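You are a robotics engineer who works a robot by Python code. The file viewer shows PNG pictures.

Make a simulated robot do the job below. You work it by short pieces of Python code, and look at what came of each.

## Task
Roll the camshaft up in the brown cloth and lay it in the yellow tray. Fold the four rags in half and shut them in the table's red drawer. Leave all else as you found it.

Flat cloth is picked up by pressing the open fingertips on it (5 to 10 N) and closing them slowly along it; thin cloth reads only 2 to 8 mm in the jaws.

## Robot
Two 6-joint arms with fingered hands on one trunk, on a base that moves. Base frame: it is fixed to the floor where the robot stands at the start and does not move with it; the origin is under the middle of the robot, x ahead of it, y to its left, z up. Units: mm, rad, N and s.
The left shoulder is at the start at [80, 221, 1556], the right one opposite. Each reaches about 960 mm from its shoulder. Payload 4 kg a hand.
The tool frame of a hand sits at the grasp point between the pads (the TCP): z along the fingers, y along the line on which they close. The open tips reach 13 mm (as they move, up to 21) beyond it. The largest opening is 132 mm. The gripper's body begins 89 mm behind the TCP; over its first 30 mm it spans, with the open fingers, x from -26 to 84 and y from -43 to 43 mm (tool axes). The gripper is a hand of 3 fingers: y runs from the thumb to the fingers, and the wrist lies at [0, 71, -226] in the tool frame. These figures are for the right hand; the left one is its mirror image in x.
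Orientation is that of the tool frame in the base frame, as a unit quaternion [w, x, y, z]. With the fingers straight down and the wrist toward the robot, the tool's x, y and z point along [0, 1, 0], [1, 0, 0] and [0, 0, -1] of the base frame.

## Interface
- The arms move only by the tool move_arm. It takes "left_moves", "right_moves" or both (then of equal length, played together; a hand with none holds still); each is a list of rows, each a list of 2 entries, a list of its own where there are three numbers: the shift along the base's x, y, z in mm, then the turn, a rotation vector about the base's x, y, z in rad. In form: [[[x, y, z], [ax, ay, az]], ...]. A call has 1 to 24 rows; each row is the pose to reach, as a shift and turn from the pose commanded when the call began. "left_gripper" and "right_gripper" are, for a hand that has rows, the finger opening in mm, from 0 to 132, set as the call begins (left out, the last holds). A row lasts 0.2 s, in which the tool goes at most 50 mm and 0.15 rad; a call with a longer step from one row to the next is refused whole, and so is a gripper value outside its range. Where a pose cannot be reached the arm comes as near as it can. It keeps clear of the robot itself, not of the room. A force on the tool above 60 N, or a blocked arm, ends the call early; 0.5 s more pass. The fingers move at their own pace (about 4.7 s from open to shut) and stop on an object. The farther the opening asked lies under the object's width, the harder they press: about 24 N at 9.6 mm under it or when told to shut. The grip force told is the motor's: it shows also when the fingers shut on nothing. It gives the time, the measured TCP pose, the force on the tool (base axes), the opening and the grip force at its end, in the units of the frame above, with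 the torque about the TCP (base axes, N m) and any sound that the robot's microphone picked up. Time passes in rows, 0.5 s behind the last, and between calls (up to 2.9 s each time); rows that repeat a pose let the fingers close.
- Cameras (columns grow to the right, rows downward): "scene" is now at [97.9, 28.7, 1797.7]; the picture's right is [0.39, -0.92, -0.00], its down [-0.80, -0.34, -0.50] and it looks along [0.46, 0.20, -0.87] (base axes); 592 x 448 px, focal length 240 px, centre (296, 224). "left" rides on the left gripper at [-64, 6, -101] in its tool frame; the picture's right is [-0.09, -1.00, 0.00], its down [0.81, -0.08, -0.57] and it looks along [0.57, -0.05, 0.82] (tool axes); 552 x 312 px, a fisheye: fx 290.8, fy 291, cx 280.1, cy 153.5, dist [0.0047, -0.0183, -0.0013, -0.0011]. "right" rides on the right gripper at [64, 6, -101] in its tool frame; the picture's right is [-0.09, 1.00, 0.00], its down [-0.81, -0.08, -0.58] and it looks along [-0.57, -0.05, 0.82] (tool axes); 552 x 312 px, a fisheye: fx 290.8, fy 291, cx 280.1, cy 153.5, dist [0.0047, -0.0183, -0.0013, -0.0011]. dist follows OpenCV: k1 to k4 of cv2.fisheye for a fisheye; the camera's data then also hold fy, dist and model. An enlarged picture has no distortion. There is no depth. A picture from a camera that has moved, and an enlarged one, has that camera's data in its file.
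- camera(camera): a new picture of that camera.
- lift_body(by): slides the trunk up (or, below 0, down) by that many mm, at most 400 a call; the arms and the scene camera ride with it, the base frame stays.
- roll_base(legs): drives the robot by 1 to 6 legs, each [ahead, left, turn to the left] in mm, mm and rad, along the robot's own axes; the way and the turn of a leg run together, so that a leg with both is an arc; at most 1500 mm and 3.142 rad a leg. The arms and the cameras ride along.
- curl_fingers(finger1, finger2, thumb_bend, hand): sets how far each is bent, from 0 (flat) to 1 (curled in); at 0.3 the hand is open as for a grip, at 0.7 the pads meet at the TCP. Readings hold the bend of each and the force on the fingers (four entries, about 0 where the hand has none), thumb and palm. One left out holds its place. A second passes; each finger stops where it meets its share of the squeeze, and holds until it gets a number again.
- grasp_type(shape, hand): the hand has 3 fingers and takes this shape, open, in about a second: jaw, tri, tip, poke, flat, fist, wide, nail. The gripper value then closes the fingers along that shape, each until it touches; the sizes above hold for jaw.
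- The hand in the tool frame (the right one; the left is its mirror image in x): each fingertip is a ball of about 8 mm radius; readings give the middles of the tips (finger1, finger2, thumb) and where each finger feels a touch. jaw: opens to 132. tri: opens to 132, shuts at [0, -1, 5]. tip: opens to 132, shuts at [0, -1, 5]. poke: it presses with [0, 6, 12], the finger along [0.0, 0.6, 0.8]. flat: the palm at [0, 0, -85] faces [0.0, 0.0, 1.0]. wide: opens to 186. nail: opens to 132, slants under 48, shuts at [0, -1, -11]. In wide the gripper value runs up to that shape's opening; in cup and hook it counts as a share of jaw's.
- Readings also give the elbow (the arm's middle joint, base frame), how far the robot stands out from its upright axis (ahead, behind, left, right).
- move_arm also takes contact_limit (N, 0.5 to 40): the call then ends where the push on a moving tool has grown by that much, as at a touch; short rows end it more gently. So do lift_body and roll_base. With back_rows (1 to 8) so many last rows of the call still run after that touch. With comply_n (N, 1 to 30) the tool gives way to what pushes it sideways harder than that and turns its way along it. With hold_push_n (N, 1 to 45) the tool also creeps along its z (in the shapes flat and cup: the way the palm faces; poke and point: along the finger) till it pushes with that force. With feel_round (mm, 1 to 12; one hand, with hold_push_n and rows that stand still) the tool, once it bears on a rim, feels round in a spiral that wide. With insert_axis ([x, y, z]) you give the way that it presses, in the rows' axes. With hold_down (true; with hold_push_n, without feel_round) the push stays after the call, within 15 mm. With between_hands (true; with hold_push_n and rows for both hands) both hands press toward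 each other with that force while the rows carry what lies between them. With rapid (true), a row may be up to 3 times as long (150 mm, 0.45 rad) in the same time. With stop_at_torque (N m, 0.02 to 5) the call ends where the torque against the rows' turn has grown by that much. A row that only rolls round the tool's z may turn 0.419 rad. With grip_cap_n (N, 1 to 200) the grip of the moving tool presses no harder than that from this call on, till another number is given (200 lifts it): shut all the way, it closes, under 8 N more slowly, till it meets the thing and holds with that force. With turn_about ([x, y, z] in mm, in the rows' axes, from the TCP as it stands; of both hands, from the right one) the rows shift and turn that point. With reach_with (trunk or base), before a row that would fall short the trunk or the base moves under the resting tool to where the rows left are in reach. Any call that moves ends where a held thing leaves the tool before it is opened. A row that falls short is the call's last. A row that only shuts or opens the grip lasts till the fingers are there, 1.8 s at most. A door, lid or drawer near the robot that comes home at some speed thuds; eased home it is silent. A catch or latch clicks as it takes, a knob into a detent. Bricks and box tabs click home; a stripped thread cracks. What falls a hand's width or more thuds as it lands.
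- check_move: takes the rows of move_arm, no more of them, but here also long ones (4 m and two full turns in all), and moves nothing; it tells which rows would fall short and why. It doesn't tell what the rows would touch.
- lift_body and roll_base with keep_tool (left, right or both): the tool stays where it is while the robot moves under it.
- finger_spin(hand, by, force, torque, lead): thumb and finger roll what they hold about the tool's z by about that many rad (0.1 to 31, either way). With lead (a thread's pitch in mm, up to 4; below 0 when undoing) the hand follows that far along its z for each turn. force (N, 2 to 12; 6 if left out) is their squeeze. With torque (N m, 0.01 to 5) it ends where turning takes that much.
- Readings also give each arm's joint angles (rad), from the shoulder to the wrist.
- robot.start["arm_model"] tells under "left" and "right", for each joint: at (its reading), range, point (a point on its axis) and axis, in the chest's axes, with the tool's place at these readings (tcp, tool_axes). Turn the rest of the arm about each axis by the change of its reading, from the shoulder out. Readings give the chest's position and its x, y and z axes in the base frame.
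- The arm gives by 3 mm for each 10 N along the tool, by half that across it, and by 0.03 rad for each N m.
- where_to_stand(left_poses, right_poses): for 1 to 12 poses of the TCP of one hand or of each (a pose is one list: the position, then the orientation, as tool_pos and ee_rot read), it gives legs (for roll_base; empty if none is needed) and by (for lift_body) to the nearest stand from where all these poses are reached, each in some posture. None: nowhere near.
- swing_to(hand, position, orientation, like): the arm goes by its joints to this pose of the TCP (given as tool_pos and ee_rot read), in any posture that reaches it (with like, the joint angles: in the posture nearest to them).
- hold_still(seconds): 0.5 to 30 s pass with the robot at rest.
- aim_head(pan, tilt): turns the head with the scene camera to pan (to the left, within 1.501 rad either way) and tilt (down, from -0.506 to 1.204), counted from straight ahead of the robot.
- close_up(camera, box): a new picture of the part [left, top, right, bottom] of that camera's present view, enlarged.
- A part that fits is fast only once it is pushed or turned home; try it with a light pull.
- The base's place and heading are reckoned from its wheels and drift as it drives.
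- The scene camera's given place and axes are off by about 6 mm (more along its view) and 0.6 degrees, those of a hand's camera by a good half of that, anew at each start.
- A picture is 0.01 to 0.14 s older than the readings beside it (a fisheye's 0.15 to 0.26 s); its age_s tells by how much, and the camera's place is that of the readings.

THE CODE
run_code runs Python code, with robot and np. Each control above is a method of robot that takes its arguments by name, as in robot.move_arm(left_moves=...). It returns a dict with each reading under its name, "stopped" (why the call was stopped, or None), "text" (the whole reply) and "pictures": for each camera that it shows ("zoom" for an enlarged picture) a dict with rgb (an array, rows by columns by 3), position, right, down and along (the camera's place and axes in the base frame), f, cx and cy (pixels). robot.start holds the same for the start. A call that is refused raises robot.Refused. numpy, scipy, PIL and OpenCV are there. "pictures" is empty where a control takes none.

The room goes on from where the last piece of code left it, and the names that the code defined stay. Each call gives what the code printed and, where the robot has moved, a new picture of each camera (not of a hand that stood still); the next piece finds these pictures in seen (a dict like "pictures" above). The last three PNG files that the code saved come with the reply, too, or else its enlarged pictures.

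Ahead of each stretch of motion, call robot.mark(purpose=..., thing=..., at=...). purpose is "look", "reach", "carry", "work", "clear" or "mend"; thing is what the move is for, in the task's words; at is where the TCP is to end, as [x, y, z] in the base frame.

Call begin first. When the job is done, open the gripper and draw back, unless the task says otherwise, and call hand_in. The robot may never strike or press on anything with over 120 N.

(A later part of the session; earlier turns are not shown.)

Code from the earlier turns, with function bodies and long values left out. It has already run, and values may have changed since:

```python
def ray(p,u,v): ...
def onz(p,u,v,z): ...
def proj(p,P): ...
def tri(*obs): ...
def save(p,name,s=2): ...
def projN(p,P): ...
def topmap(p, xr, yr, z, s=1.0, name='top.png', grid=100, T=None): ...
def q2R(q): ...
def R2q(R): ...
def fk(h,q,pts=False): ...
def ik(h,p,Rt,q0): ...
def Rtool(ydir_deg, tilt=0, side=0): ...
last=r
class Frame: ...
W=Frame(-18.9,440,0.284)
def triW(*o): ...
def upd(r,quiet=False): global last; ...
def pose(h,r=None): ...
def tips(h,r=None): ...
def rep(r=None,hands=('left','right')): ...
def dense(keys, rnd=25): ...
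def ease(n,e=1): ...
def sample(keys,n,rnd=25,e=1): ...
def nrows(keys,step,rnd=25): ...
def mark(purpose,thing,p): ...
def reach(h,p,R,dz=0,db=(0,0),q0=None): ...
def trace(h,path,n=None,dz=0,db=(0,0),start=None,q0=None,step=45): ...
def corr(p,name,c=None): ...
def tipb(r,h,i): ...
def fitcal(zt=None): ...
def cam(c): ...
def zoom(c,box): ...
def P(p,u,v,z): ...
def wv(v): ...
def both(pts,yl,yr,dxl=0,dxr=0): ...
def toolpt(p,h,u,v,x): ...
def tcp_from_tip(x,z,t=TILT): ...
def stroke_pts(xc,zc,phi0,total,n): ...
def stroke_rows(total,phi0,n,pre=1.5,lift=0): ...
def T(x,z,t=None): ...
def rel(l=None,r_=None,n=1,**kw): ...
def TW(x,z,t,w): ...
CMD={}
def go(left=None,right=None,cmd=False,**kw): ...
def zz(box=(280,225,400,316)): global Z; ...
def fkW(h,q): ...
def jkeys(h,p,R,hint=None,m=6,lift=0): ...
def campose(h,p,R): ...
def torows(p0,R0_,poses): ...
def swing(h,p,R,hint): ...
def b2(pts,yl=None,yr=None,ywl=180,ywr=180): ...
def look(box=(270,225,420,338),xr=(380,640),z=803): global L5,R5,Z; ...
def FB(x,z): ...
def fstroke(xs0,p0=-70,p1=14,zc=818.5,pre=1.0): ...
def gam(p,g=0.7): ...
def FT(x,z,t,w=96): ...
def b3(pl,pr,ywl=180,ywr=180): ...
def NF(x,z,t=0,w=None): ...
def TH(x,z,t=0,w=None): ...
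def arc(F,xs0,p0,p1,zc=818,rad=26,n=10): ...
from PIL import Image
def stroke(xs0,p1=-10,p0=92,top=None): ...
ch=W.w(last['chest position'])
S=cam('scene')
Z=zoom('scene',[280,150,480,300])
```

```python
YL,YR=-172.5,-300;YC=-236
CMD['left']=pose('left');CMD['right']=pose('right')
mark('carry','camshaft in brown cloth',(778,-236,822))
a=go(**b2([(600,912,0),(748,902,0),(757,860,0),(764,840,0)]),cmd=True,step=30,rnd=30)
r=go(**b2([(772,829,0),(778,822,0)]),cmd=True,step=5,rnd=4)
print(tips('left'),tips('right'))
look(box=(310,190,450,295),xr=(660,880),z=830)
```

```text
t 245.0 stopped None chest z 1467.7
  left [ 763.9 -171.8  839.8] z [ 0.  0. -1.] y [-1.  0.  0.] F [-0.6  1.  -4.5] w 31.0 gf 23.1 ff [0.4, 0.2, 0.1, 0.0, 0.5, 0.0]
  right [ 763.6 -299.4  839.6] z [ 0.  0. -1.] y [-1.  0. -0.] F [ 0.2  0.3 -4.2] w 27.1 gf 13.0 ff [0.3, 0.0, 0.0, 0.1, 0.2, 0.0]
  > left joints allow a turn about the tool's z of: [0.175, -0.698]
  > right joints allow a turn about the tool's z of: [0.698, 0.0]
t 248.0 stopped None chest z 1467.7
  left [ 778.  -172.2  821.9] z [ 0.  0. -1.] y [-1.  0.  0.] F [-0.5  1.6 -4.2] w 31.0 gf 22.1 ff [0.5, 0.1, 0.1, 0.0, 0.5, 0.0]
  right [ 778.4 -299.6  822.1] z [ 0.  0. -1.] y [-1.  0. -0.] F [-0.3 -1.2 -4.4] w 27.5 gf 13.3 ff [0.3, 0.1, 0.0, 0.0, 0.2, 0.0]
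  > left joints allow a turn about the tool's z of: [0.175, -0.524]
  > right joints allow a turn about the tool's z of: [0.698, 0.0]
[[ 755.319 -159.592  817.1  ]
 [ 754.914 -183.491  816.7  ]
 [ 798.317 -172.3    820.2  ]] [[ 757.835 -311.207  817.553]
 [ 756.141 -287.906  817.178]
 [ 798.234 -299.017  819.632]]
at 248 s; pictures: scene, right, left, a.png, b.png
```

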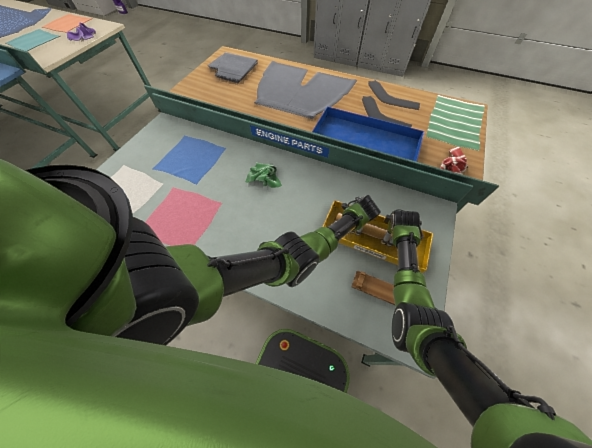

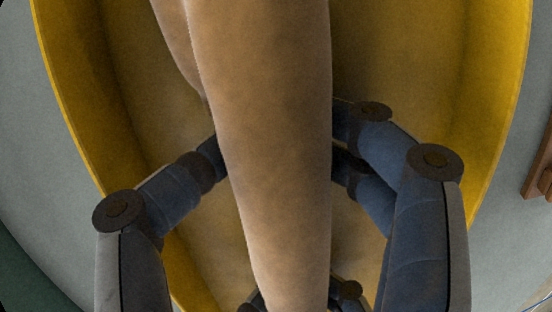

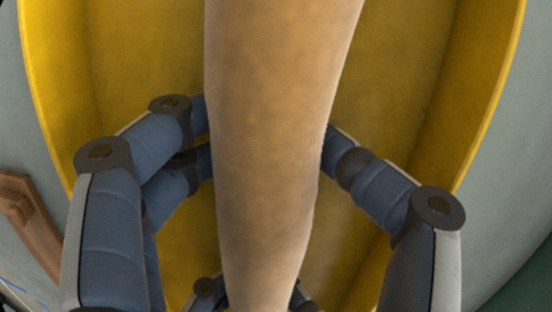

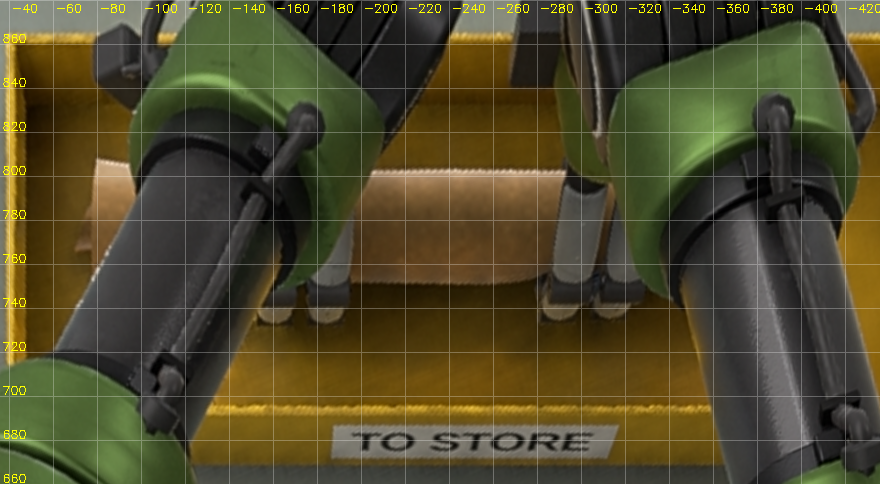

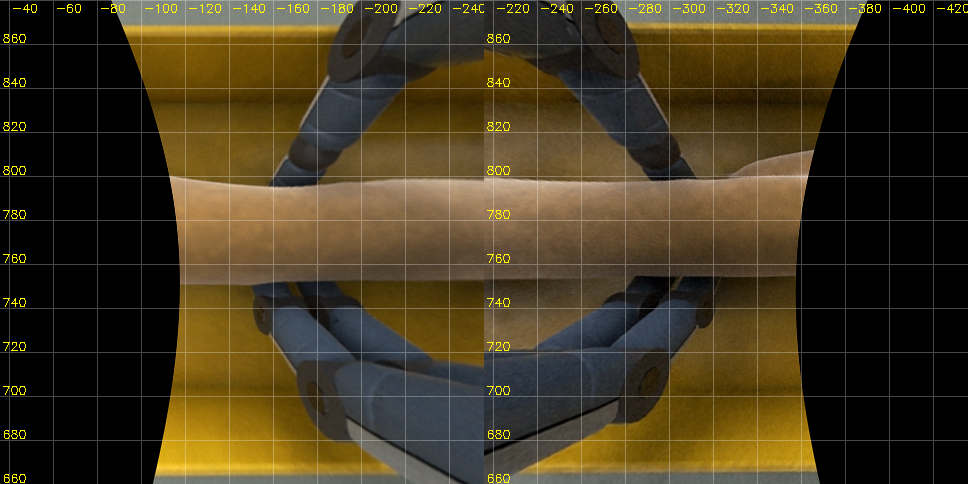

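```python
a=zoom('right',[120,0,330,120]); b=zoom('scene',[385,205,440,270])
Image.fromarray(a['rgb']).save('a.png');Image.fromarray(b['rgb']).save('b.png')
c=zoom('left',[190,230,350,312]);Image.fromarray(c['rgb']).save('c.png')
```

```text
at 248 s; pictures: a.png, b.png, c.png
```

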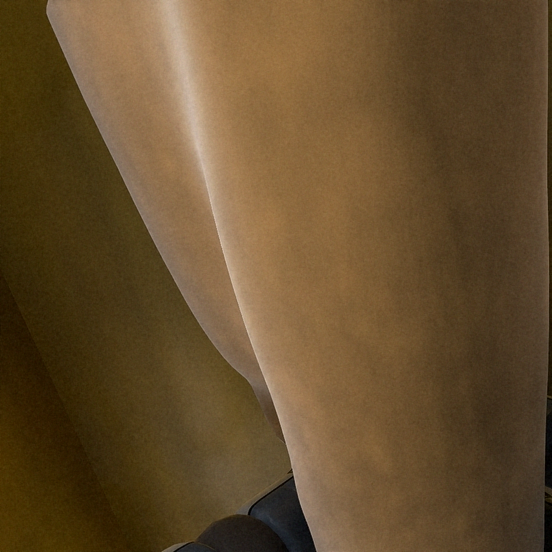

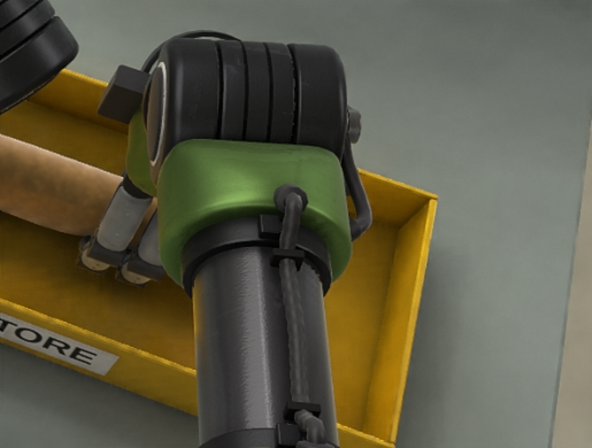

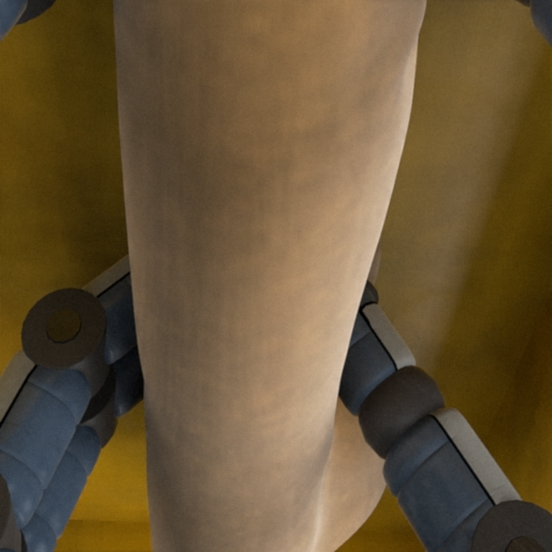

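```python
mark('clear','camshaft in brown cloth',(770,-236,915))
r=go(**b2([(778,822,0)]),cmd=True,n=7,lg=62,rg=62)
r=go(**b2([(776,850,0),(770,885,0),(745,925,-3)]),cmd=True,step=22,rnd=15)
look(box=(310,190,450,295),xr=(660,880),z=826)
```

```text
t 250.2 stopped None chest z 1467.7
  left [ 777.3 -172.1  822.3] z [ 0.  0. -1.] y [-1.  0.  0.] F [-0.9  0.6  0.7] w 62.9 gf 0.0 ff [0.0, 0.0, 0.0, 0.0, 0.0, 0.0]
  right [ 777.5 -299.1  822.4] z [ 0.  0. -1.] y [-1.  0. -0.] F [ 0.2  0.4 -0.5] w 62.7 gf 0.1 ff [0.1, 0.1, 0.0, 0.1, 0.0, 0.1]
  > left joints allow a turn about the tool's z of: [0.175, -0.698]
  > right joints allow a turn about the tool's z of: [0.698, 0.0]
t 252.9 stopped None chest z 1467.7
  left [ 743.9 -171.6  926. ] z [ 0.05  0.   -1.  ] y [-1.    0.   -0.05] F [-0.2  0.6 -0.2] w 62.5 gf 0.0 ff [0.0, 0.1, 0.0, 0.0, 0.0, 0.1]
  right [ 744.5 -299.3  925.1] z [ 0.05  0.   -1.  ] y [-1.    0.   -0.05] F [-0.1  0.2 -0.7] w 62.7 gf 0.2 ff [0.0, 0.0, 0.0, 0.0, 0.0, 0.1]
  > left joints allow a turn about the tool's z of: [0.175, -0.698]
  > right joints allow a turn about the tool's z of: [0.698, 0.0]
at 253 s; pictures: scene, right, left, a.png, b.png
```

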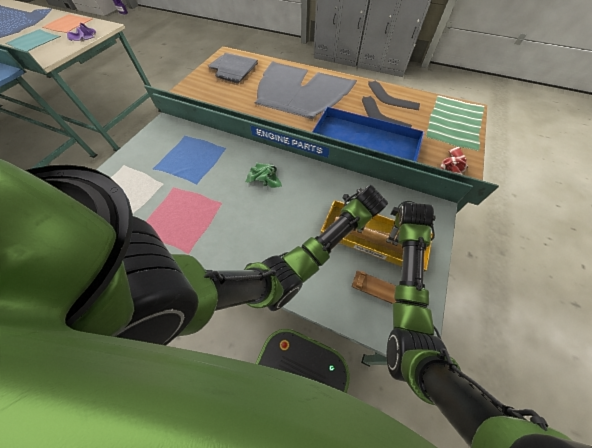

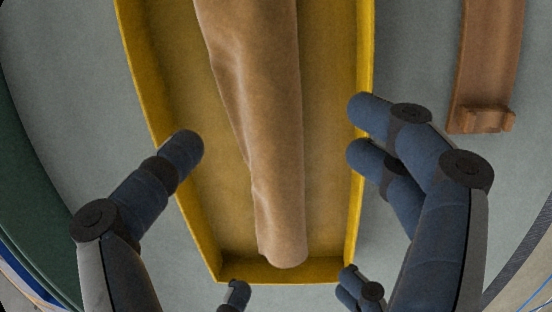

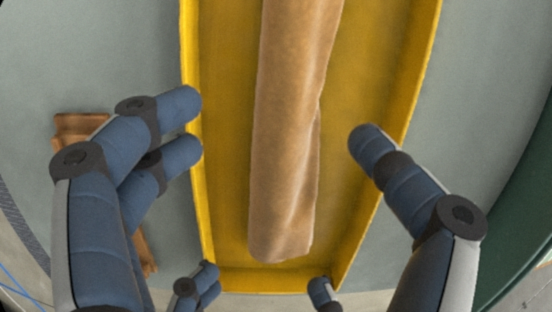

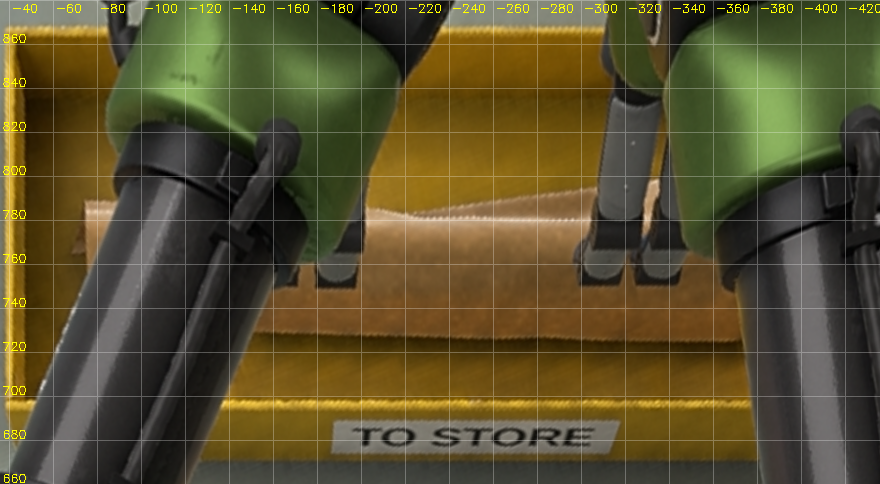

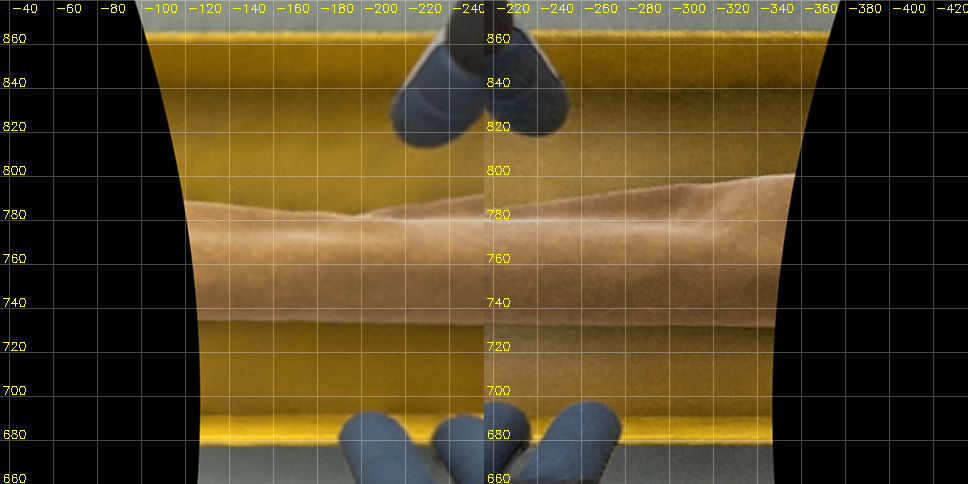

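```python
mark('clear','camshaft in brown cloth',(470,-177,960))
r=go(left=[((640,-140,955),Rtool(180,-3)),((470,-70,960),Rtool(180,0))],right=[((640,-295,955),Rtool(180,-3)),((470,-284,960),Rtool(180,0))],cmd=True,step=45,rnd=60)
Z=zoom('scene',[318,195,438,285]);Image.fromarray(Z['rgb']).save('a.png')
Z2=zoom('scene',[235,150,295,195]);Image.fromarray(Z2['rgb']).save('b.png')
print(last['trunk travel left (down, up)'],last['stands out'],last['left_elbow'])
m=robot.start['arm_model']['left']
for k in m: print(k,np.round(m[k],2).tolist())
print(robot.start['chest position'])
```

```text
t 255.2 stopped None chest z 1467.7
  left [469.3 -68.5 961. ] z [ 0. -0. -1.] y [-1.  0. -0.] F [0.4 0.5 0.5] w 62.5 gf 0.0 ff [0.0, 0.1, 0.1, 0.0, 0.0, 0.0]
  right [ 469.5 -283.1  960.6] z [ 0.01 -0.   -1.  ] y [-1.    0.   -0.01] F [ 0.4  0.8 -0.2] w 62.7 gf 0.0 ff [0.0, 0.0, 0.0, 0.1, 0.0, 0.1]
  > left joints allow a turn about the tool's z of: [0.175, -1.047]
  > right joints allow a turn about the tool's z of: [1.047, -0.175]
[-720.0, 120.0] [430.0, 290.0, 340.0, 340.0] [56.0, 561.0, 1105.0]
at [0.0, -0.38, 0.0, 2.1, 0.0, -1.92, 0.0]
range [[-1.87, 1.87], [-1.15, 2.16], [0.0, 0.0], [0.03, 2.57], [-2.86, 2.86], [-2.01, 2.01], [-3.0, 3.0]]
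point [[76.6, 219.7, 104.1], [76.8, 219.7, 0.5], [35.8, 219.7, -104.3], [-24.7, 219.7, -362.5], [89.2, 220.0, -383.6], [319.1, 220.6, -348.6], [305.5, 220.6, -417.3]]
axis [[-0.0, -0.0, 1.0], [0.0, -1.0, -0.0], [0.0, 0.0, 0.0], [0.0, -1.0, -0.0], [-0.99, -0.0, -0.15], [0.0, -1.0, -0.0], [0.19, 0.0, 0.98]]
Traceback (most recent call last):
  File "code108", line 7, in <module>
    for k in m: print(k,np.round(m[k],2).tolist())
                        ~~~~~~~~^^^^^^^^
numpy._core._exceptions._UFuncOutputCastingError: Cannot cast ufunc 'multiply' output from dtype('float64') to dtype('bool') with casting rule 'same_kind'
at 255 s; pictures: scene, right, left, a.png, b.png
```

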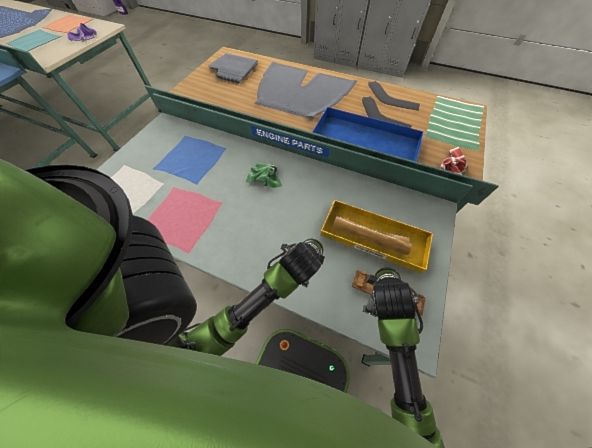

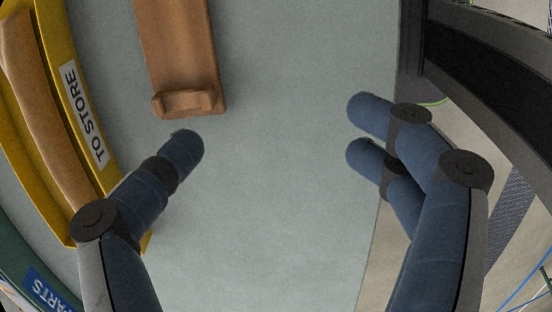

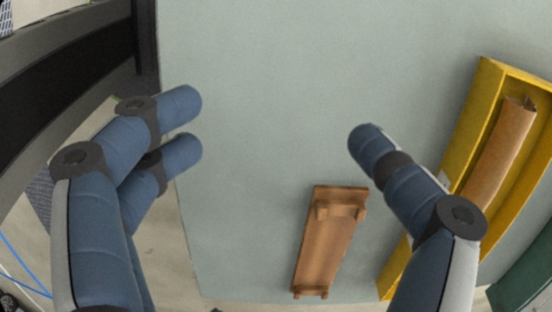

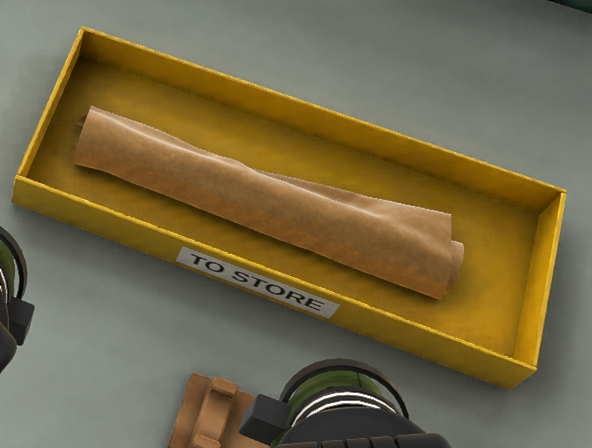

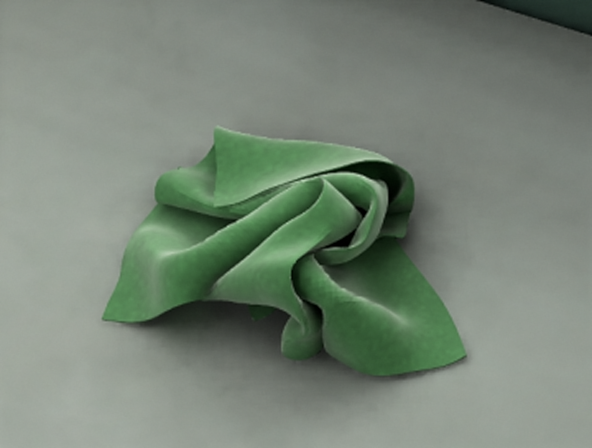

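```python
a=zoom('right',[360,0,552,192]);b=zoom('left',[0,0,192,192])
Image.fromarray(np.concatenate([(255*(a['rgb']/255.)**0.5).astype('uint8'),(255*(b['rgb']/255.)**0.5).astype('uint8')],1)).save('a.png')
ZA,ZB=a,b
print(a['rgb'].shape)
```

```text
(552, 552, 3)
at 255 s; pictures: a.png
```

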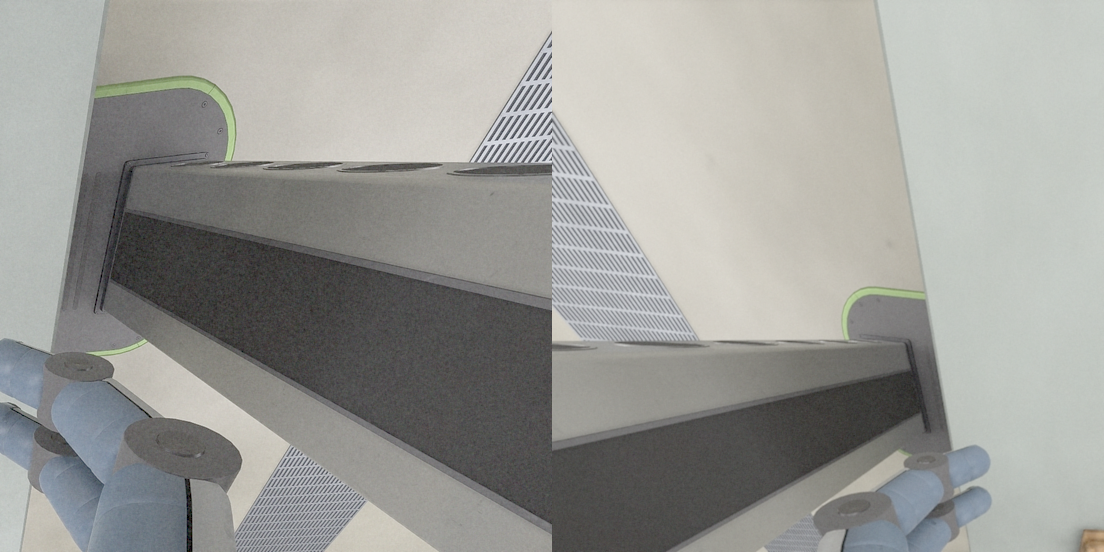

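```python
ch=W.w(last['chest position']);print(ch)
for A,B in [((128,212),(368,412)),((113,281),(360,372)),((128,161),(375,432)),((96,312),(357,340))]:
    X,e=triW((ZA,*A),(ZB,*B));print(np.round(X-[ch[0],ch[1],0],0),e)
QN=[-0.2,0,0,1.3,-0.3,-0.7,-2.6]
for cz in (1467,1380,1300,1220,1150):
    o=[]
    for z,t in [(815,0),(1000,0),(700,0),(850,0)]:
        ok=[x for x in range(150,1000,10) if reach('left',(ch[0]+x,ch[1]+107,z),Rtool(180,t),cz-ch[2],(0,0),QN)[1]<1]
        o.append((z,ok[0] if ok else None,ok[-1] if ok else None))
    print(cz,o)
```

```text
[ 117.76  -176.152 1467.7  ]
[-56. -54. 304.] [2.5 2.5]
[-48.  58. 319.] [4.9 4.9]
[ -58. -127.  273.] [2.8 2.8]
[-52. 131. 281.] [1.3 1.3]
1467 [(815, 150, 710), (1000, 230, 810), (700, 150, 610), (850, 150, 740)]
1380 [(815, 150, 770), (1000, 350, 840), (700, 150, 690), (850, 150, 790)]
1300 [(815, 150, 810), (1000, 410, 850), (700, 150, 750), (850, 270, 820)]
1220 [(815, 330, 830), (1000, 690, 850), (700, 150, 790), (850, 360, 840)]
1150 [(815, 380, 850), (1000, 790, 850), (700, 270, 820), (850, 410, 850)]
at 255 s; pictures: none, as the robot has not moved
```

```python
R5=cam('right')
topmap(R5,(-700,700),(-200,1800),0,0.5,'a.png',T=W.b,grid=200)
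b=zoom('right',[330,170,500,312]);Image.fromarray((255*(b['rgb']/255.)**0.7).astype('uint8')).save('b.png')
```

```text
at 255 s; pictures: a.png, b.png
```

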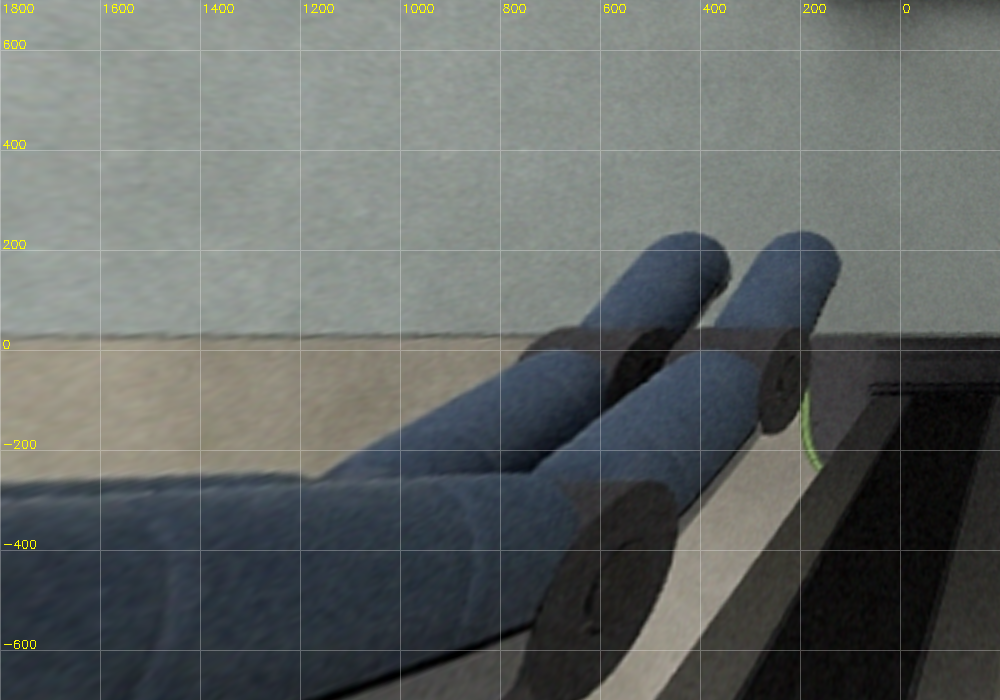

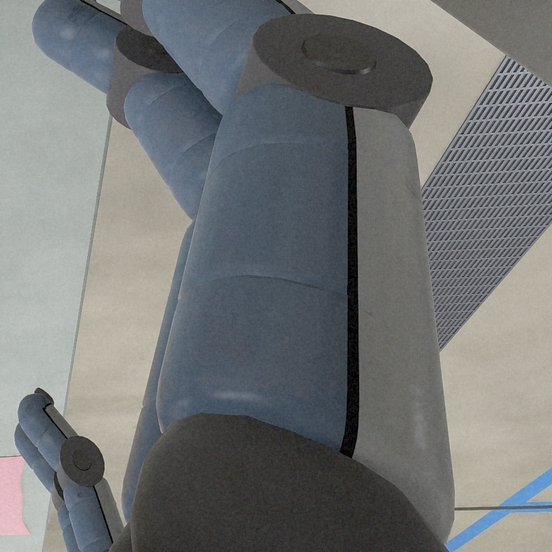

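```python
def drive(x,y,**kw):
    ch=W.w(last['chest position']);h=last['robot x, y, heading'][2]-0.284
    d=np.array([x-ch[0],y-ch[1]]);c,s=np.cos(h),np.sin(h)
    r=upd(robot.roll_base(legs=[[float(c*d[0]+s*d[1]),float(-s*d[0]+c*d[1]),0]],**kw))
    for k in ('left','right'): CMD[k]=pose(k)
    print('chest',np.round(W.w(last['chest position']),1),'hd',round(last['robot x, y, heading'][2]-0.284,4));return r
mark('reach','red drawer',(182,747,960))
drive(-170,640)
upd(robot.aim_head(pan=0.0,tilt=1.0),True)
S=cam('scene');Image.fromarray(S['rgb']).save('s.png')
```

```text
t 259.9 stopped None chest z 1467.7
  left [180.7 750.3 961.2] z [ 0.  0. -1.] y [-1.   -0.01 -0.  ] F [-0.3  0.5  0.4] w 62.5 gf 0.1 ff [0.0, 0.0, 0.0, 0.1, 0.1, 0.0]
  right [182.3 536.4 960.5] z [ 0. -0. -1.] y [-1. -0. -0.] F [-0.   0.2 -0.1] w 62.7 gf 0.1 ff [0.1, 0.1, 0.1, 0.0, 0.0, 0.1]
chest [-170.2  640.9 1467.7] hd 0.012
at 261 s; pictures: scene, right, left, s.png
```

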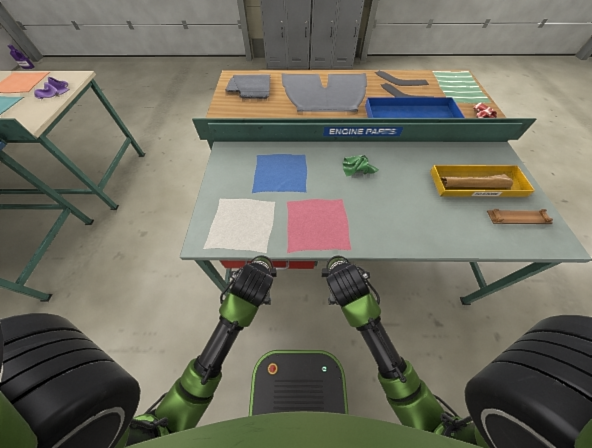

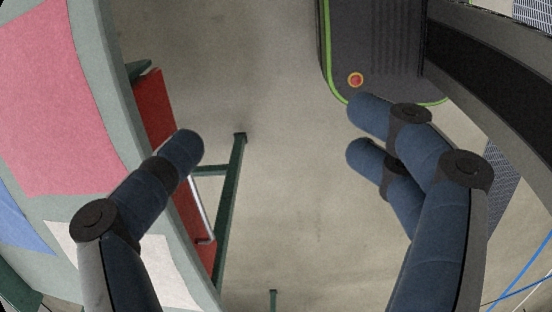

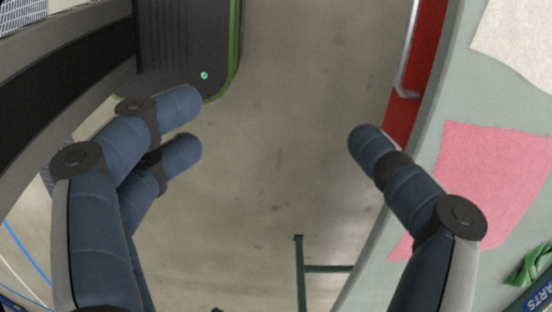

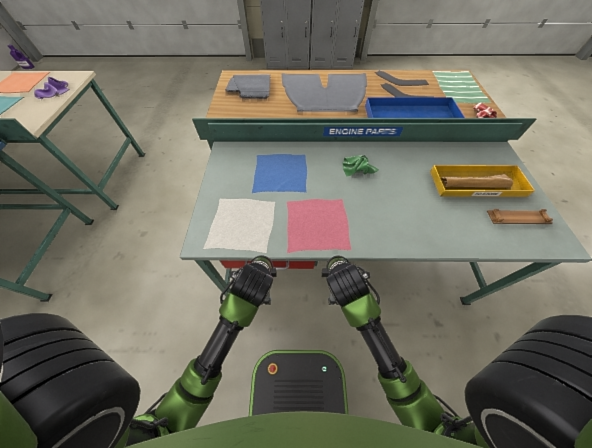

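```python
ZS=zoom('scene',[205,225,335,295]);ZL=zoom('left',[340,0,500,160]);ZR=zoom('right',[80,50,300,300])
for n,z in (('a',ZS),('b',ZL),('c',ZR)): Image.fromarray((255*(z['rgb']/255.)**0.8).astype('uint8')).save(n+'.png')
```

```text
at 261 s; pictures: a.png, b.png, c.png
```

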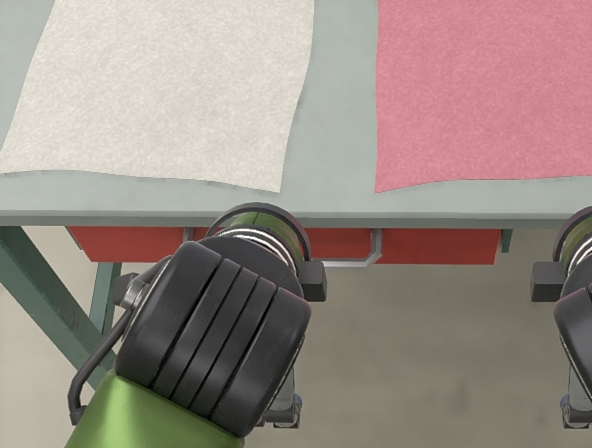

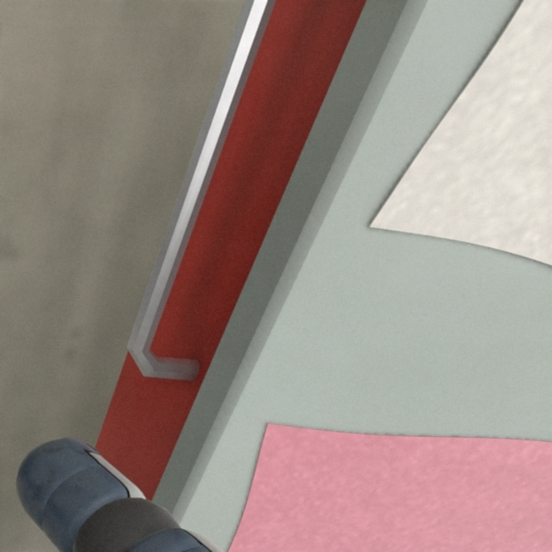

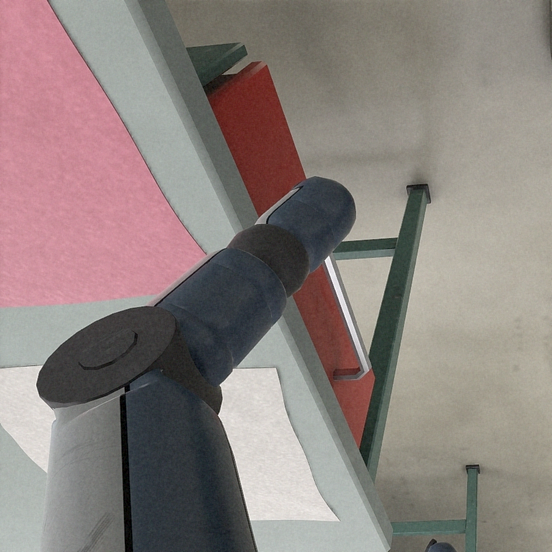

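```python
T_={'pink NL':[(ZS,375,192),(ZL,267,423)],'white NR':[(ZS,280,191),(ZL,370,228),(ZR,276,368)],
'white NR hands':[(ZL,370,228),(ZR,276,368)],
'handle R bend':[(ZS,366,263),(ZL,138,349)],'handle R post':[(ZS,377,252),(ZL,151,368)],
'drawer BR':[(ZS,495,264),(ZR,266,63)],'drawer BL':[(ZS,92,262),(ZR,374,376)]}
for k,v in T_.items(): print(k,*[np.round(a,1) for a in triW(*v)])
for k,(p,u,v) in {'white NR s':(ZS,280,191),'l':(ZL,370,228),'r':(ZR,276,368)}.items(): print(k,np.round(P(p,u,v,801),1))
def planeray(p,uv1,uv2):
    # plane through camera and two pixels -> normal, point (W)
    a=P(p,*uv1,0);b=P(p,*uv2,0);c=W.w(p['position']);n=np.cross(a-c,b-c);return n/np.linalg.norm(n),c
def lineYZ(obs,y):
    A=[];B=[]
    for p,u1,u2 in obs:
        n,c=planeray(p,u1,u2);A.append([n[0],n[2]]);B.append(n@c-n[1]*y)
    return np.round(np.linalg.lstsq(np.array(A),np.array(B),rcond=None)[0],1)
for y in (650,720): 
    print('bar',y,lineYZ([(ZS,(330,263.5),(364,263.5)),(ZL,(262,0),(141,340))],y))
    print('table top edge',lineYZ([(ZS,(20,211),(570,213)),(ZL,(426,0),(183,522))],y))
    print('table low edge',lineYZ([(ZS,(20,226),(540,229)),(ZL,(366,0),(153,498))],y))
for x in (358,365,372,380):
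    def onx(p,u,v):
        a=P(p,u,v,0);c=W.w(p['position']);return np.round(c+(a-c)*(x-c[0])/(a[0]-c[0]),0)
    print(x,'post L cam',onx(ZL,197,369),'post R cam',onx(ZR,335,375),'BR',onx(ZS,495,264),onx(ZR,266,63),'TR',onx(ZR,208,97))
```

```text
pink NL [377.2 696.9 798.5] [0.3 0.3]
white NR [372.3 784.3 806.7] [1.3 1.1 0.5]
white NR hands [371.6 784.6 806.6] [0.5 0.5]
handle R bend [331.9 706.3 738.9] [0.1 0.1]
handle R post [343.3 696.2 738.4] [0.3 0.3]
drawer BR [362.8 579.4 663.8] [0.3 0.3]
drawer BL [363.6 993.4 658.6] [0.7 0.7]
white NR s [376.4 784.7 801. ]
l [375.3 784.  801. ]
r [376.7 791.9 801. ]
bar 650 [333.7 735.3]
table top edge [352.9 808.1]
table low edge [350.6 778.5]
bar 720 [330.3 741.6]
table top edge [353.8 805.2]
table low edge [351.1 776.7]
358 post L cam [358. 705. 756.] post R cam [358. 866. 754.] BR [358. 580. 676.] [358. 577. 673.] TR [358. 569. 766.]
365 post L cam [365. 700. 744.] post R cam [365. 881. 742.] BR [365. 579. 659.] [365. 581. 658.] TR [365. 573. 755.]
372 post L cam [372. 696. 733.] post R cam [372. 895. 730.] BR [372. 578. 642.] [372. 585. 644.] TR [372. 577. 743.]
380 post L cam [380. 691. 719.] post R cam [380. 912. 717.] BR [380. 577. 622.] [380. 590. 627.] TR [380. 581. 731.]
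at 261 s; pictures: none, as the robot has not moved
```

```python
ch=W.w(last['chest position'])
for h,ys in (('left',(740,788)),('right',(735,788))):
  for y in ys:
    for cz in (1467,1380,1300):
      for t in (-50,-65):
        q=last[h+'_joint angles'];o=[]
        p0,R0=pose(h)
        path=[(p0+(np.array([290,y,770])-p0)*s,Rtool(180,t*s)) for s in np.linspace(0,1,6)]+[((x,y,739),Rtool(180,t)) for x in (331,260,190,120,50)]
        for p,R in path:
            qq,e=reach(h,p,R,cz-ch[2],(0,0),q);q=list(qq[:2])+[0]+list(qq[2:]);o.append((qq,e))
        print(h,y,cz,t,'err',max(e for _,e in o),'at handle',o[6][0].tolist(),'end',o[-1][0].tolist())
```

```text
left 740 1467 -50 err 32.8 at handle [-0.55, -0.05, 0.87, -2.43, -0.89, -0.5] end [-1.87, -0.31, 1.13, -1.33, -1.77, -0.8]
left 740 1467 -65 err 49.4 at handle [-0.58, 0.22, 0.21, -2.59, -1.45, -0.22] end [-1.87, 0.2, 0.03, -1.31, -1.9, -0.24]
left 740 1380 -50 err 32.7 at handle [-0.54, -0.24, 1.38, -2.18, -0.67, -0.84] end [-1.87, -0.48, 1.57, -1.39, -1.83, -1.06]
left 740 1380 -65 err 48.9 at handle [-0.58, -0.16, 1.1, -2.49, -1.05, -0.52] end [-1.87, -0.35, 1.26, -1.57, -1.97, -0.95]
left 740 1300 -50 err 32.6 at handle [-0.54, -0.33, 1.71, -1.89, -0.57, -1.2] end [-1.87, -0.58, 1.88, -1.45, -1.86, -1.28]
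left 740 1300 -65 err 48.8 at handle [-0.58, -0.3, 1.5, -2.37, -0.85, -0.73] end [-1.87, -0.49, 1.63, -1.67, -1.96, -1.21]
left 788 1467 -50 err 45.4 at handle [-0.36, -0.11, 0.93, -2.65, -0.81, -0.35] end [-1.87, -0.41, 1.2, -1.31, -1.76, -0.77]
left 788 1467 -65 err 63.5 at handle [-0.38, 0.19, 0.21, -2.78, -1.45, -0.14] end [-1.87, 0.14, 0.03, -1.28, -1.89, -0.18]
left 788 1380 -50 err 45.3 at handle [-0.36, -0.29, 1.42, -2.44, -0.55, -0.62] end [-1.87, -0.58, 1.62, -1.36, -1.82, -1.02]
left 788 1380 -65 err 61.9 at handle [-0.38, -0.22, 1.14, -2.7, -0.97, -0.36] end [-1.87, -0.45, 1.31, -1.54, -1.98, -0.91]
left 788 1300 -50 err 45.2 at handle [-0.36, -0.38, 1.74, -2.09, -0.4, -1.01] end [-1.87, -0.7, 1.93, -1.42, -1.85, -1.22]
left 788 1300 -65 err 61.8 at handle [-0.38, -0.36, 1.54, -2.6, -0.75, -0.52] end [-1.87, -0.59, 1.68, -1.64, -1.97, -1.15]
right 735 1467 -50 err 15.4 at handle [-0.97, 0.43, 0.21, -2.06, -1.21, -0.55] end [-1.8, 0.45, 0.03, -1.35, -1.69, -0.48]
right 735 1467 -65 err 53.7 at handle [-1.0, 0.39, 0.21, -2.17, -1.39, -0.48] end [-1.85, 0.34, 0.21, -1.45, -1.87, -0.55]
right 735 1380 -50 err 0.0 at handle [-0.98, 0.12, 1.0, -1.85, -1.06, -1.05] end [-1.8, -0.03, 1.18, -1.47, -1.79, -1.14]
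right 735 1380 -65 err 0.0 at handle [-1.02, 0.28, 0.54, -2.14, -1.38, -0.7] end [-1.85, 0.12, 0.78, -1.6, -1.96, -0.95]
right 735 1300 -50 err 15.6 at handle [-0.98, 0.01, 1.38, -1.68, -1.0, -1.37] end [-1.8, -0.12, 1.53, -1.53, -1.81, -1.4]
right 735 1300 -65 err 15.6 at handle [-1.02, 0.06, 1.15, -2.04, -1.19, -1.04] end [-1.85, -0.05, 1.27, -1.73, -1.93, -1.29]
right 788 1467 -50 err 35.7 at handle [-1.03, 0.48, 0.21, -1.99, -1.18, -0.61] end [-1.76, 0.43, 0.21, -1.4, -1.66, -0.63]
right 788 1467 -65 err 72.1 at handle [-1.06, 0.44, 0.21, -2.12, -1.36, -0.54] end [-1.81, 0.4, 0.21, -1.5, -1.81, -0.6]
right 788 1380 -50 err 0.0 at handle [-1.05, 0.28, 0.78, -1.84, -1.13, -1.0] end [-1.77, 0.12, 1.0, -1.48, -1.76, -1.11]
right 788 1380 -65 err 12.2 at handle [-1.08, 0.49, 0.21, -2.1, -1.46, -0.61] end [-1.81, 0.36, 0.4, -1.58, -1.93, -0.8]
right 788 1300 -50 err 15.6 at handle [-1.05, 0.14, 1.23, -1.68, -1.07, -1.34] end [-1.77, 0.02, 1.38, -1.53, -1.78, -1.39]
right 788 1300 -65 err 15.6 at handle [-1.09, 0.2, 0.96, -2.02, -1.26, -1.03] end [-1.81, 0.1, 1.1, -1.73, -1.89, -1.26]
at 261 s; pictures: none, as the robot has not moved
```

```python
h='left';cz=1398
q=last[h+'_joint angles'];p0,R0=pose(h);p0=p0+[0,0,cz-ch[2]]
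t=-58;zt=Rtool(180,t)[:,2];print(zt)
G=np.array([331,765,739])+5*zt;PRE=G-45*zt
path=[(p0+(PRE-p0)*s,Rtool(180,t*s)) for s in np.linspace(0,1,11)]+[(G+[dx,0,0],Rtool(180,t)) for dx in (0,-50,-100,-130,-160,-200)]
for p,R in path:
    qq,e=reach(h,p,R,cz-ch[2],(0,0),q);q=list(qq[:2])+[0]+list(qq[2:]);print(np.round(p),qq,e)
```

```text
[ 0.848 -0.    -0.53 ]
[180. 751. 891.] [-0.51 -0.37  2.29 -0.32 -1.3  -2.66] 0.0
[192. 753. 878.] [-0.53 -0.41  2.26 -0.4  -1.15 -2.59] 0.0
[204. 754. 865.] [-0.54 -0.45  2.21 -0.49 -1.   -2.51] 0.0
[215. 755. 852.] [-0.56 -0.47  2.15 -0.62 -0.85 -2.38] 0.0
[227. 757. 839.] [-0.57 -0.49  2.08 -0.79 -0.73 -2.21] 0.0
[239. 758. 826.] [-0.58 -0.49  2.   -1.03 -0.63 -1.98] 0.0
[250. 760. 813.] [-0.59 -0.49  1.9  -1.32 -0.57 -1.69] 0.0
[262. 761. 800.] [-0.59 -0.47  1.79 -1.65 -0.57 -1.36] 0.0
[274. 762. 786.] [-0.58 -0.43  1.66 -1.96 -0.62 -1.06] 0.0
[285. 764. 773.] [-0.57 -0.38  1.51 -2.21 -0.72 -0.81] 0.0
[297. 765. 760.] [-0.55 -0.32  1.34 -2.4  -0.86 -0.62] 0.0
[335. 765. 736.] [-0.46 -0.19  1.15 -2.53 -0.86 -0.49] 0.0
[285. 765. 736.] [-0.58 -0.29  1.23 -2.41 -0.94 -0.57] 0.0
[235. 765. 736.] [-0.78 -0.38  1.29 -2.24 -1.07 -0.67] 0.0
[205. 765. 736.] [-0.95 -0.42  1.31 -2.11 -1.2  -0.74] 0.0
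[175. 765. 736.] [-1.18 -0.45  1.33 -1.94 -1.36 -0.8 ] 0.0
[135. 765. 736.] [-1.56 -0.47  1.34 -1.69 -1.65 -0.87] 0.0
at 261 s; pictures: none, as the robot has not moved
```

```python
mark('reach','red drawer',G)
upd(robot.lift_body(by=-70),True)
for k in ('left','right'): CMD[k]=pose(k)
r=go(left=[(PRE,Rtool(180,t))],cmd=True,n=11,lg=34)
ZL=zoom('left',[150,0,460,310]);Image.fromarray((255*(ZL['rgb']/255.)**0.8).astype('uint8')).save('a.png')
ZR=zoom('right',[80,60,320,300]);Image.fromarray((255*(ZR['rgb']/255.)**0.8).astype('uint8')).save('b.png')
print(tips('left'),last['left_joint angles'])
```

```text
t 265.6 stopped None chest z 1397.8
  left [296.7 764.7 759.6] z [ 0.85 -0.   -0.53] y [-0.53 -0.   -0.85] F [-0.8  1.1  1.5] w 34.3 gf 0.1 ff [0.0, 0.0, 0.0, 0.0, 0.1, 0.0]
  right [181.8 537.5 890.9] z [ 0.01 -0.   -1.  ] y [-1.   -0.   -0.01] F [0.3 0.4 0.7] w 62.7 gf 0.0 ff [0.1, 0.0, 0.1, 0.1, 0.0, 0.0]
  > left joints allow a turn about the tool's z of: [0.349, -5.585]
[[287.381 776.938 735.129]
 [287.077 752.439 735.709]
 [313.503 764.706 779.788]] [-0.56, -0.323, 0.0, 1.344, -2.398, -0.866, -0.62]
at 266 s; pictures: scene, right, left, a.png, b.png
```

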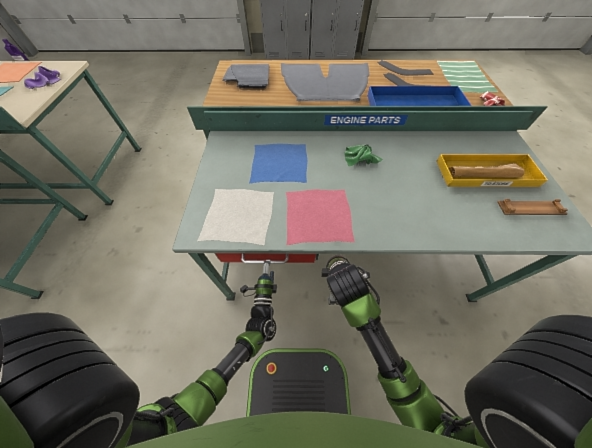

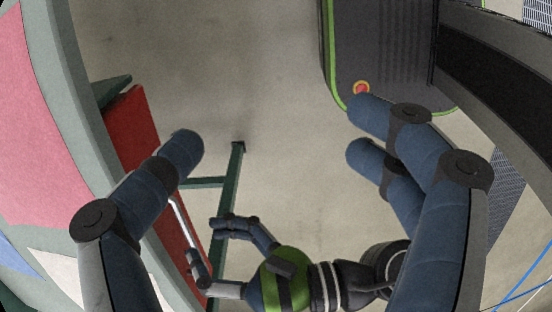

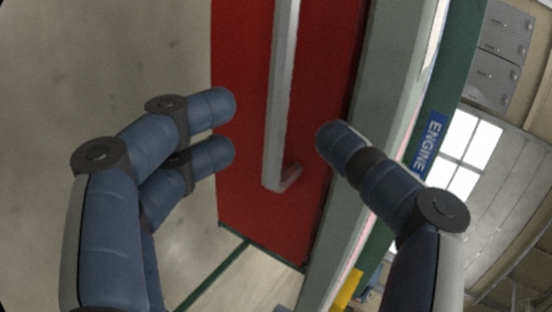

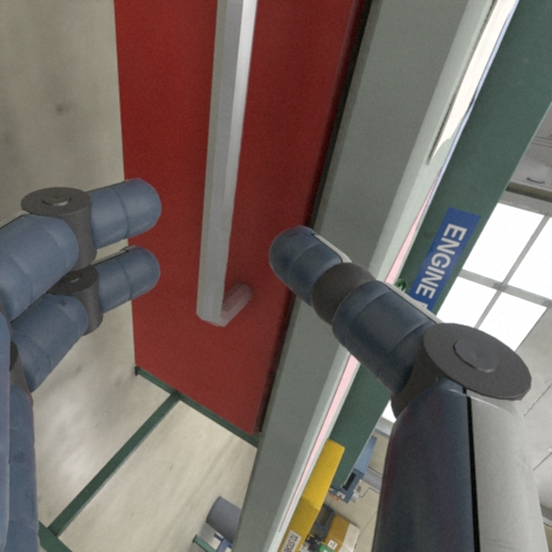

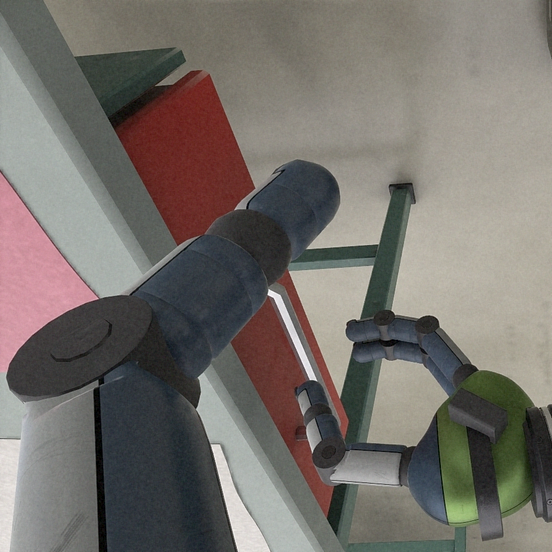

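```python
print('bar',lineYZ([(ZL,(238,0),(211,300)),(ZR,(278,295),(313,378))],760))
print('table low edge',lineYZ([(ZL,(373,0),(258,450)),(ZR,(44,0),(176,245))],720))
print('table top edge',lineYZ([(ZL,(478,0),(285,500)),(ZR,(0,15),(160,275))],720))
print('drawer bottom edge',lineYZ([(ZL,(115,0),(134,360)),(ZR,(209,74),(253,190))],720))
print('drawer top edge',lineYZ([(ZL,(363,0),(258,425)),(ZR,(115,132),(176,245))],720))
print('drawer BR',triW((ZL,135,367),(ZR,208,72)))
```

```text
bar [332.6 738.7]
table low edge [357.8 771.4]
table top edge [349.4 799.7]
drawer bottom edge [373.1 648.6]
drawer top edge [361.5 766.8]
drawer BR (array([365.225, 580.271, 657.558]), array([0.1, 0.1]))
at 266 s; pictures: none, as the robot has not moved
```

```python
G=np.array([332.3,765,738.7])+4.5*zt
r=go(left=[(G,Rtool(180,t))],cmd=True,n=4,lg=26,quiet=True)
r=go(left=[(G,Rtool(180,t))],cmd=True,n=4,lg=0)
print(tips('left'),last.get('left_touch'))
```

```text
t 269.9 stopped None chest z 1397.8
  left [340.8 764.7 733.7] z [ 0.85 -0.   -0.53] y [-0.53 -0.   -0.85] F [8.5 1.5 1.1] w 0.9 gf 23.9 ff [7.7, 8.3, 0.0, 0.0, 16.3, 0.1]
  right [182.7 537.4 890.7] z [ 0. -0. -1.] y [-1. -0. -0.] F [0.1 0.6 0.7] w 62.7 gf 0.0 ff [0.0, 0.0, 0.0, 0.0, 0.0, 0.0]
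  > left joints allow a turn about the tool's z of: [0.175, -5.585]
[[342.396 777.223 730.107]
 [343.461 753.322 730.42 ]
 [344.033 765.14  738.065]] [[-10.2, 3.1, -4.1], [9.6, 1.8, -3.1], [-0.2, -2.8, -4.4]]
at 270 s; pictures: scene, left
```

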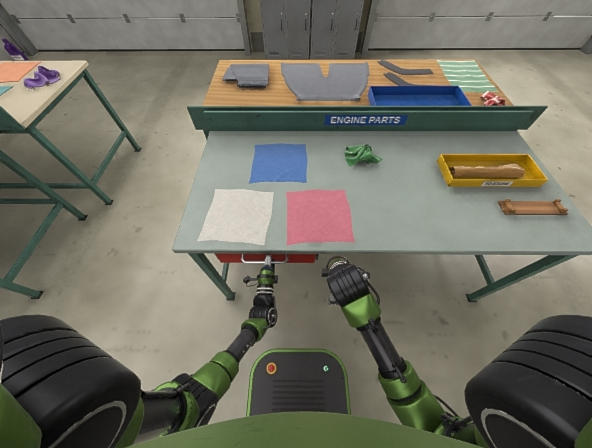

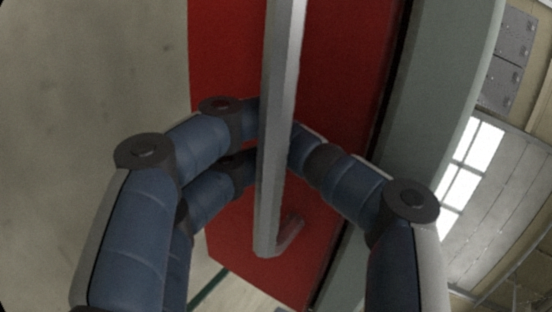

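```python
mark('work','red drawer',G+[-150,0,0])
r=go(left=[(G+[-150,0,0],Rtool(180,t))],cmd=True,n=10)
Z=zoom('scene',[185,235,335,345]);Image.fromarray(Z['rgb']).save('a.png')
```

```text
t 272.6 stopped None chest z 1397.8
  left [189.2 764.1 733.5] z [ 0.85 -0.   -0.53] y [-0.53 -0.   -0.85] F [ 4.9 -0.4  1.1] w 0.0 gf 24.1 ff [0.1, 0.0, 0.0, 0.1, 15.5, 0.0]
  right [182.4 537.5 890.7] z [ 0. -0. -1.] y [-1. -0. -0.] F [-0.3 -0.2  0.1] w 62.7 gf 0.0 ff [0.0, 0.1, 0.0, 0.0, 0.1, 0.0]
  > left joints allow a turn about the tool's z of: [0.698, -5.236]
at 273 s; pictures: scene, left, a.png
```

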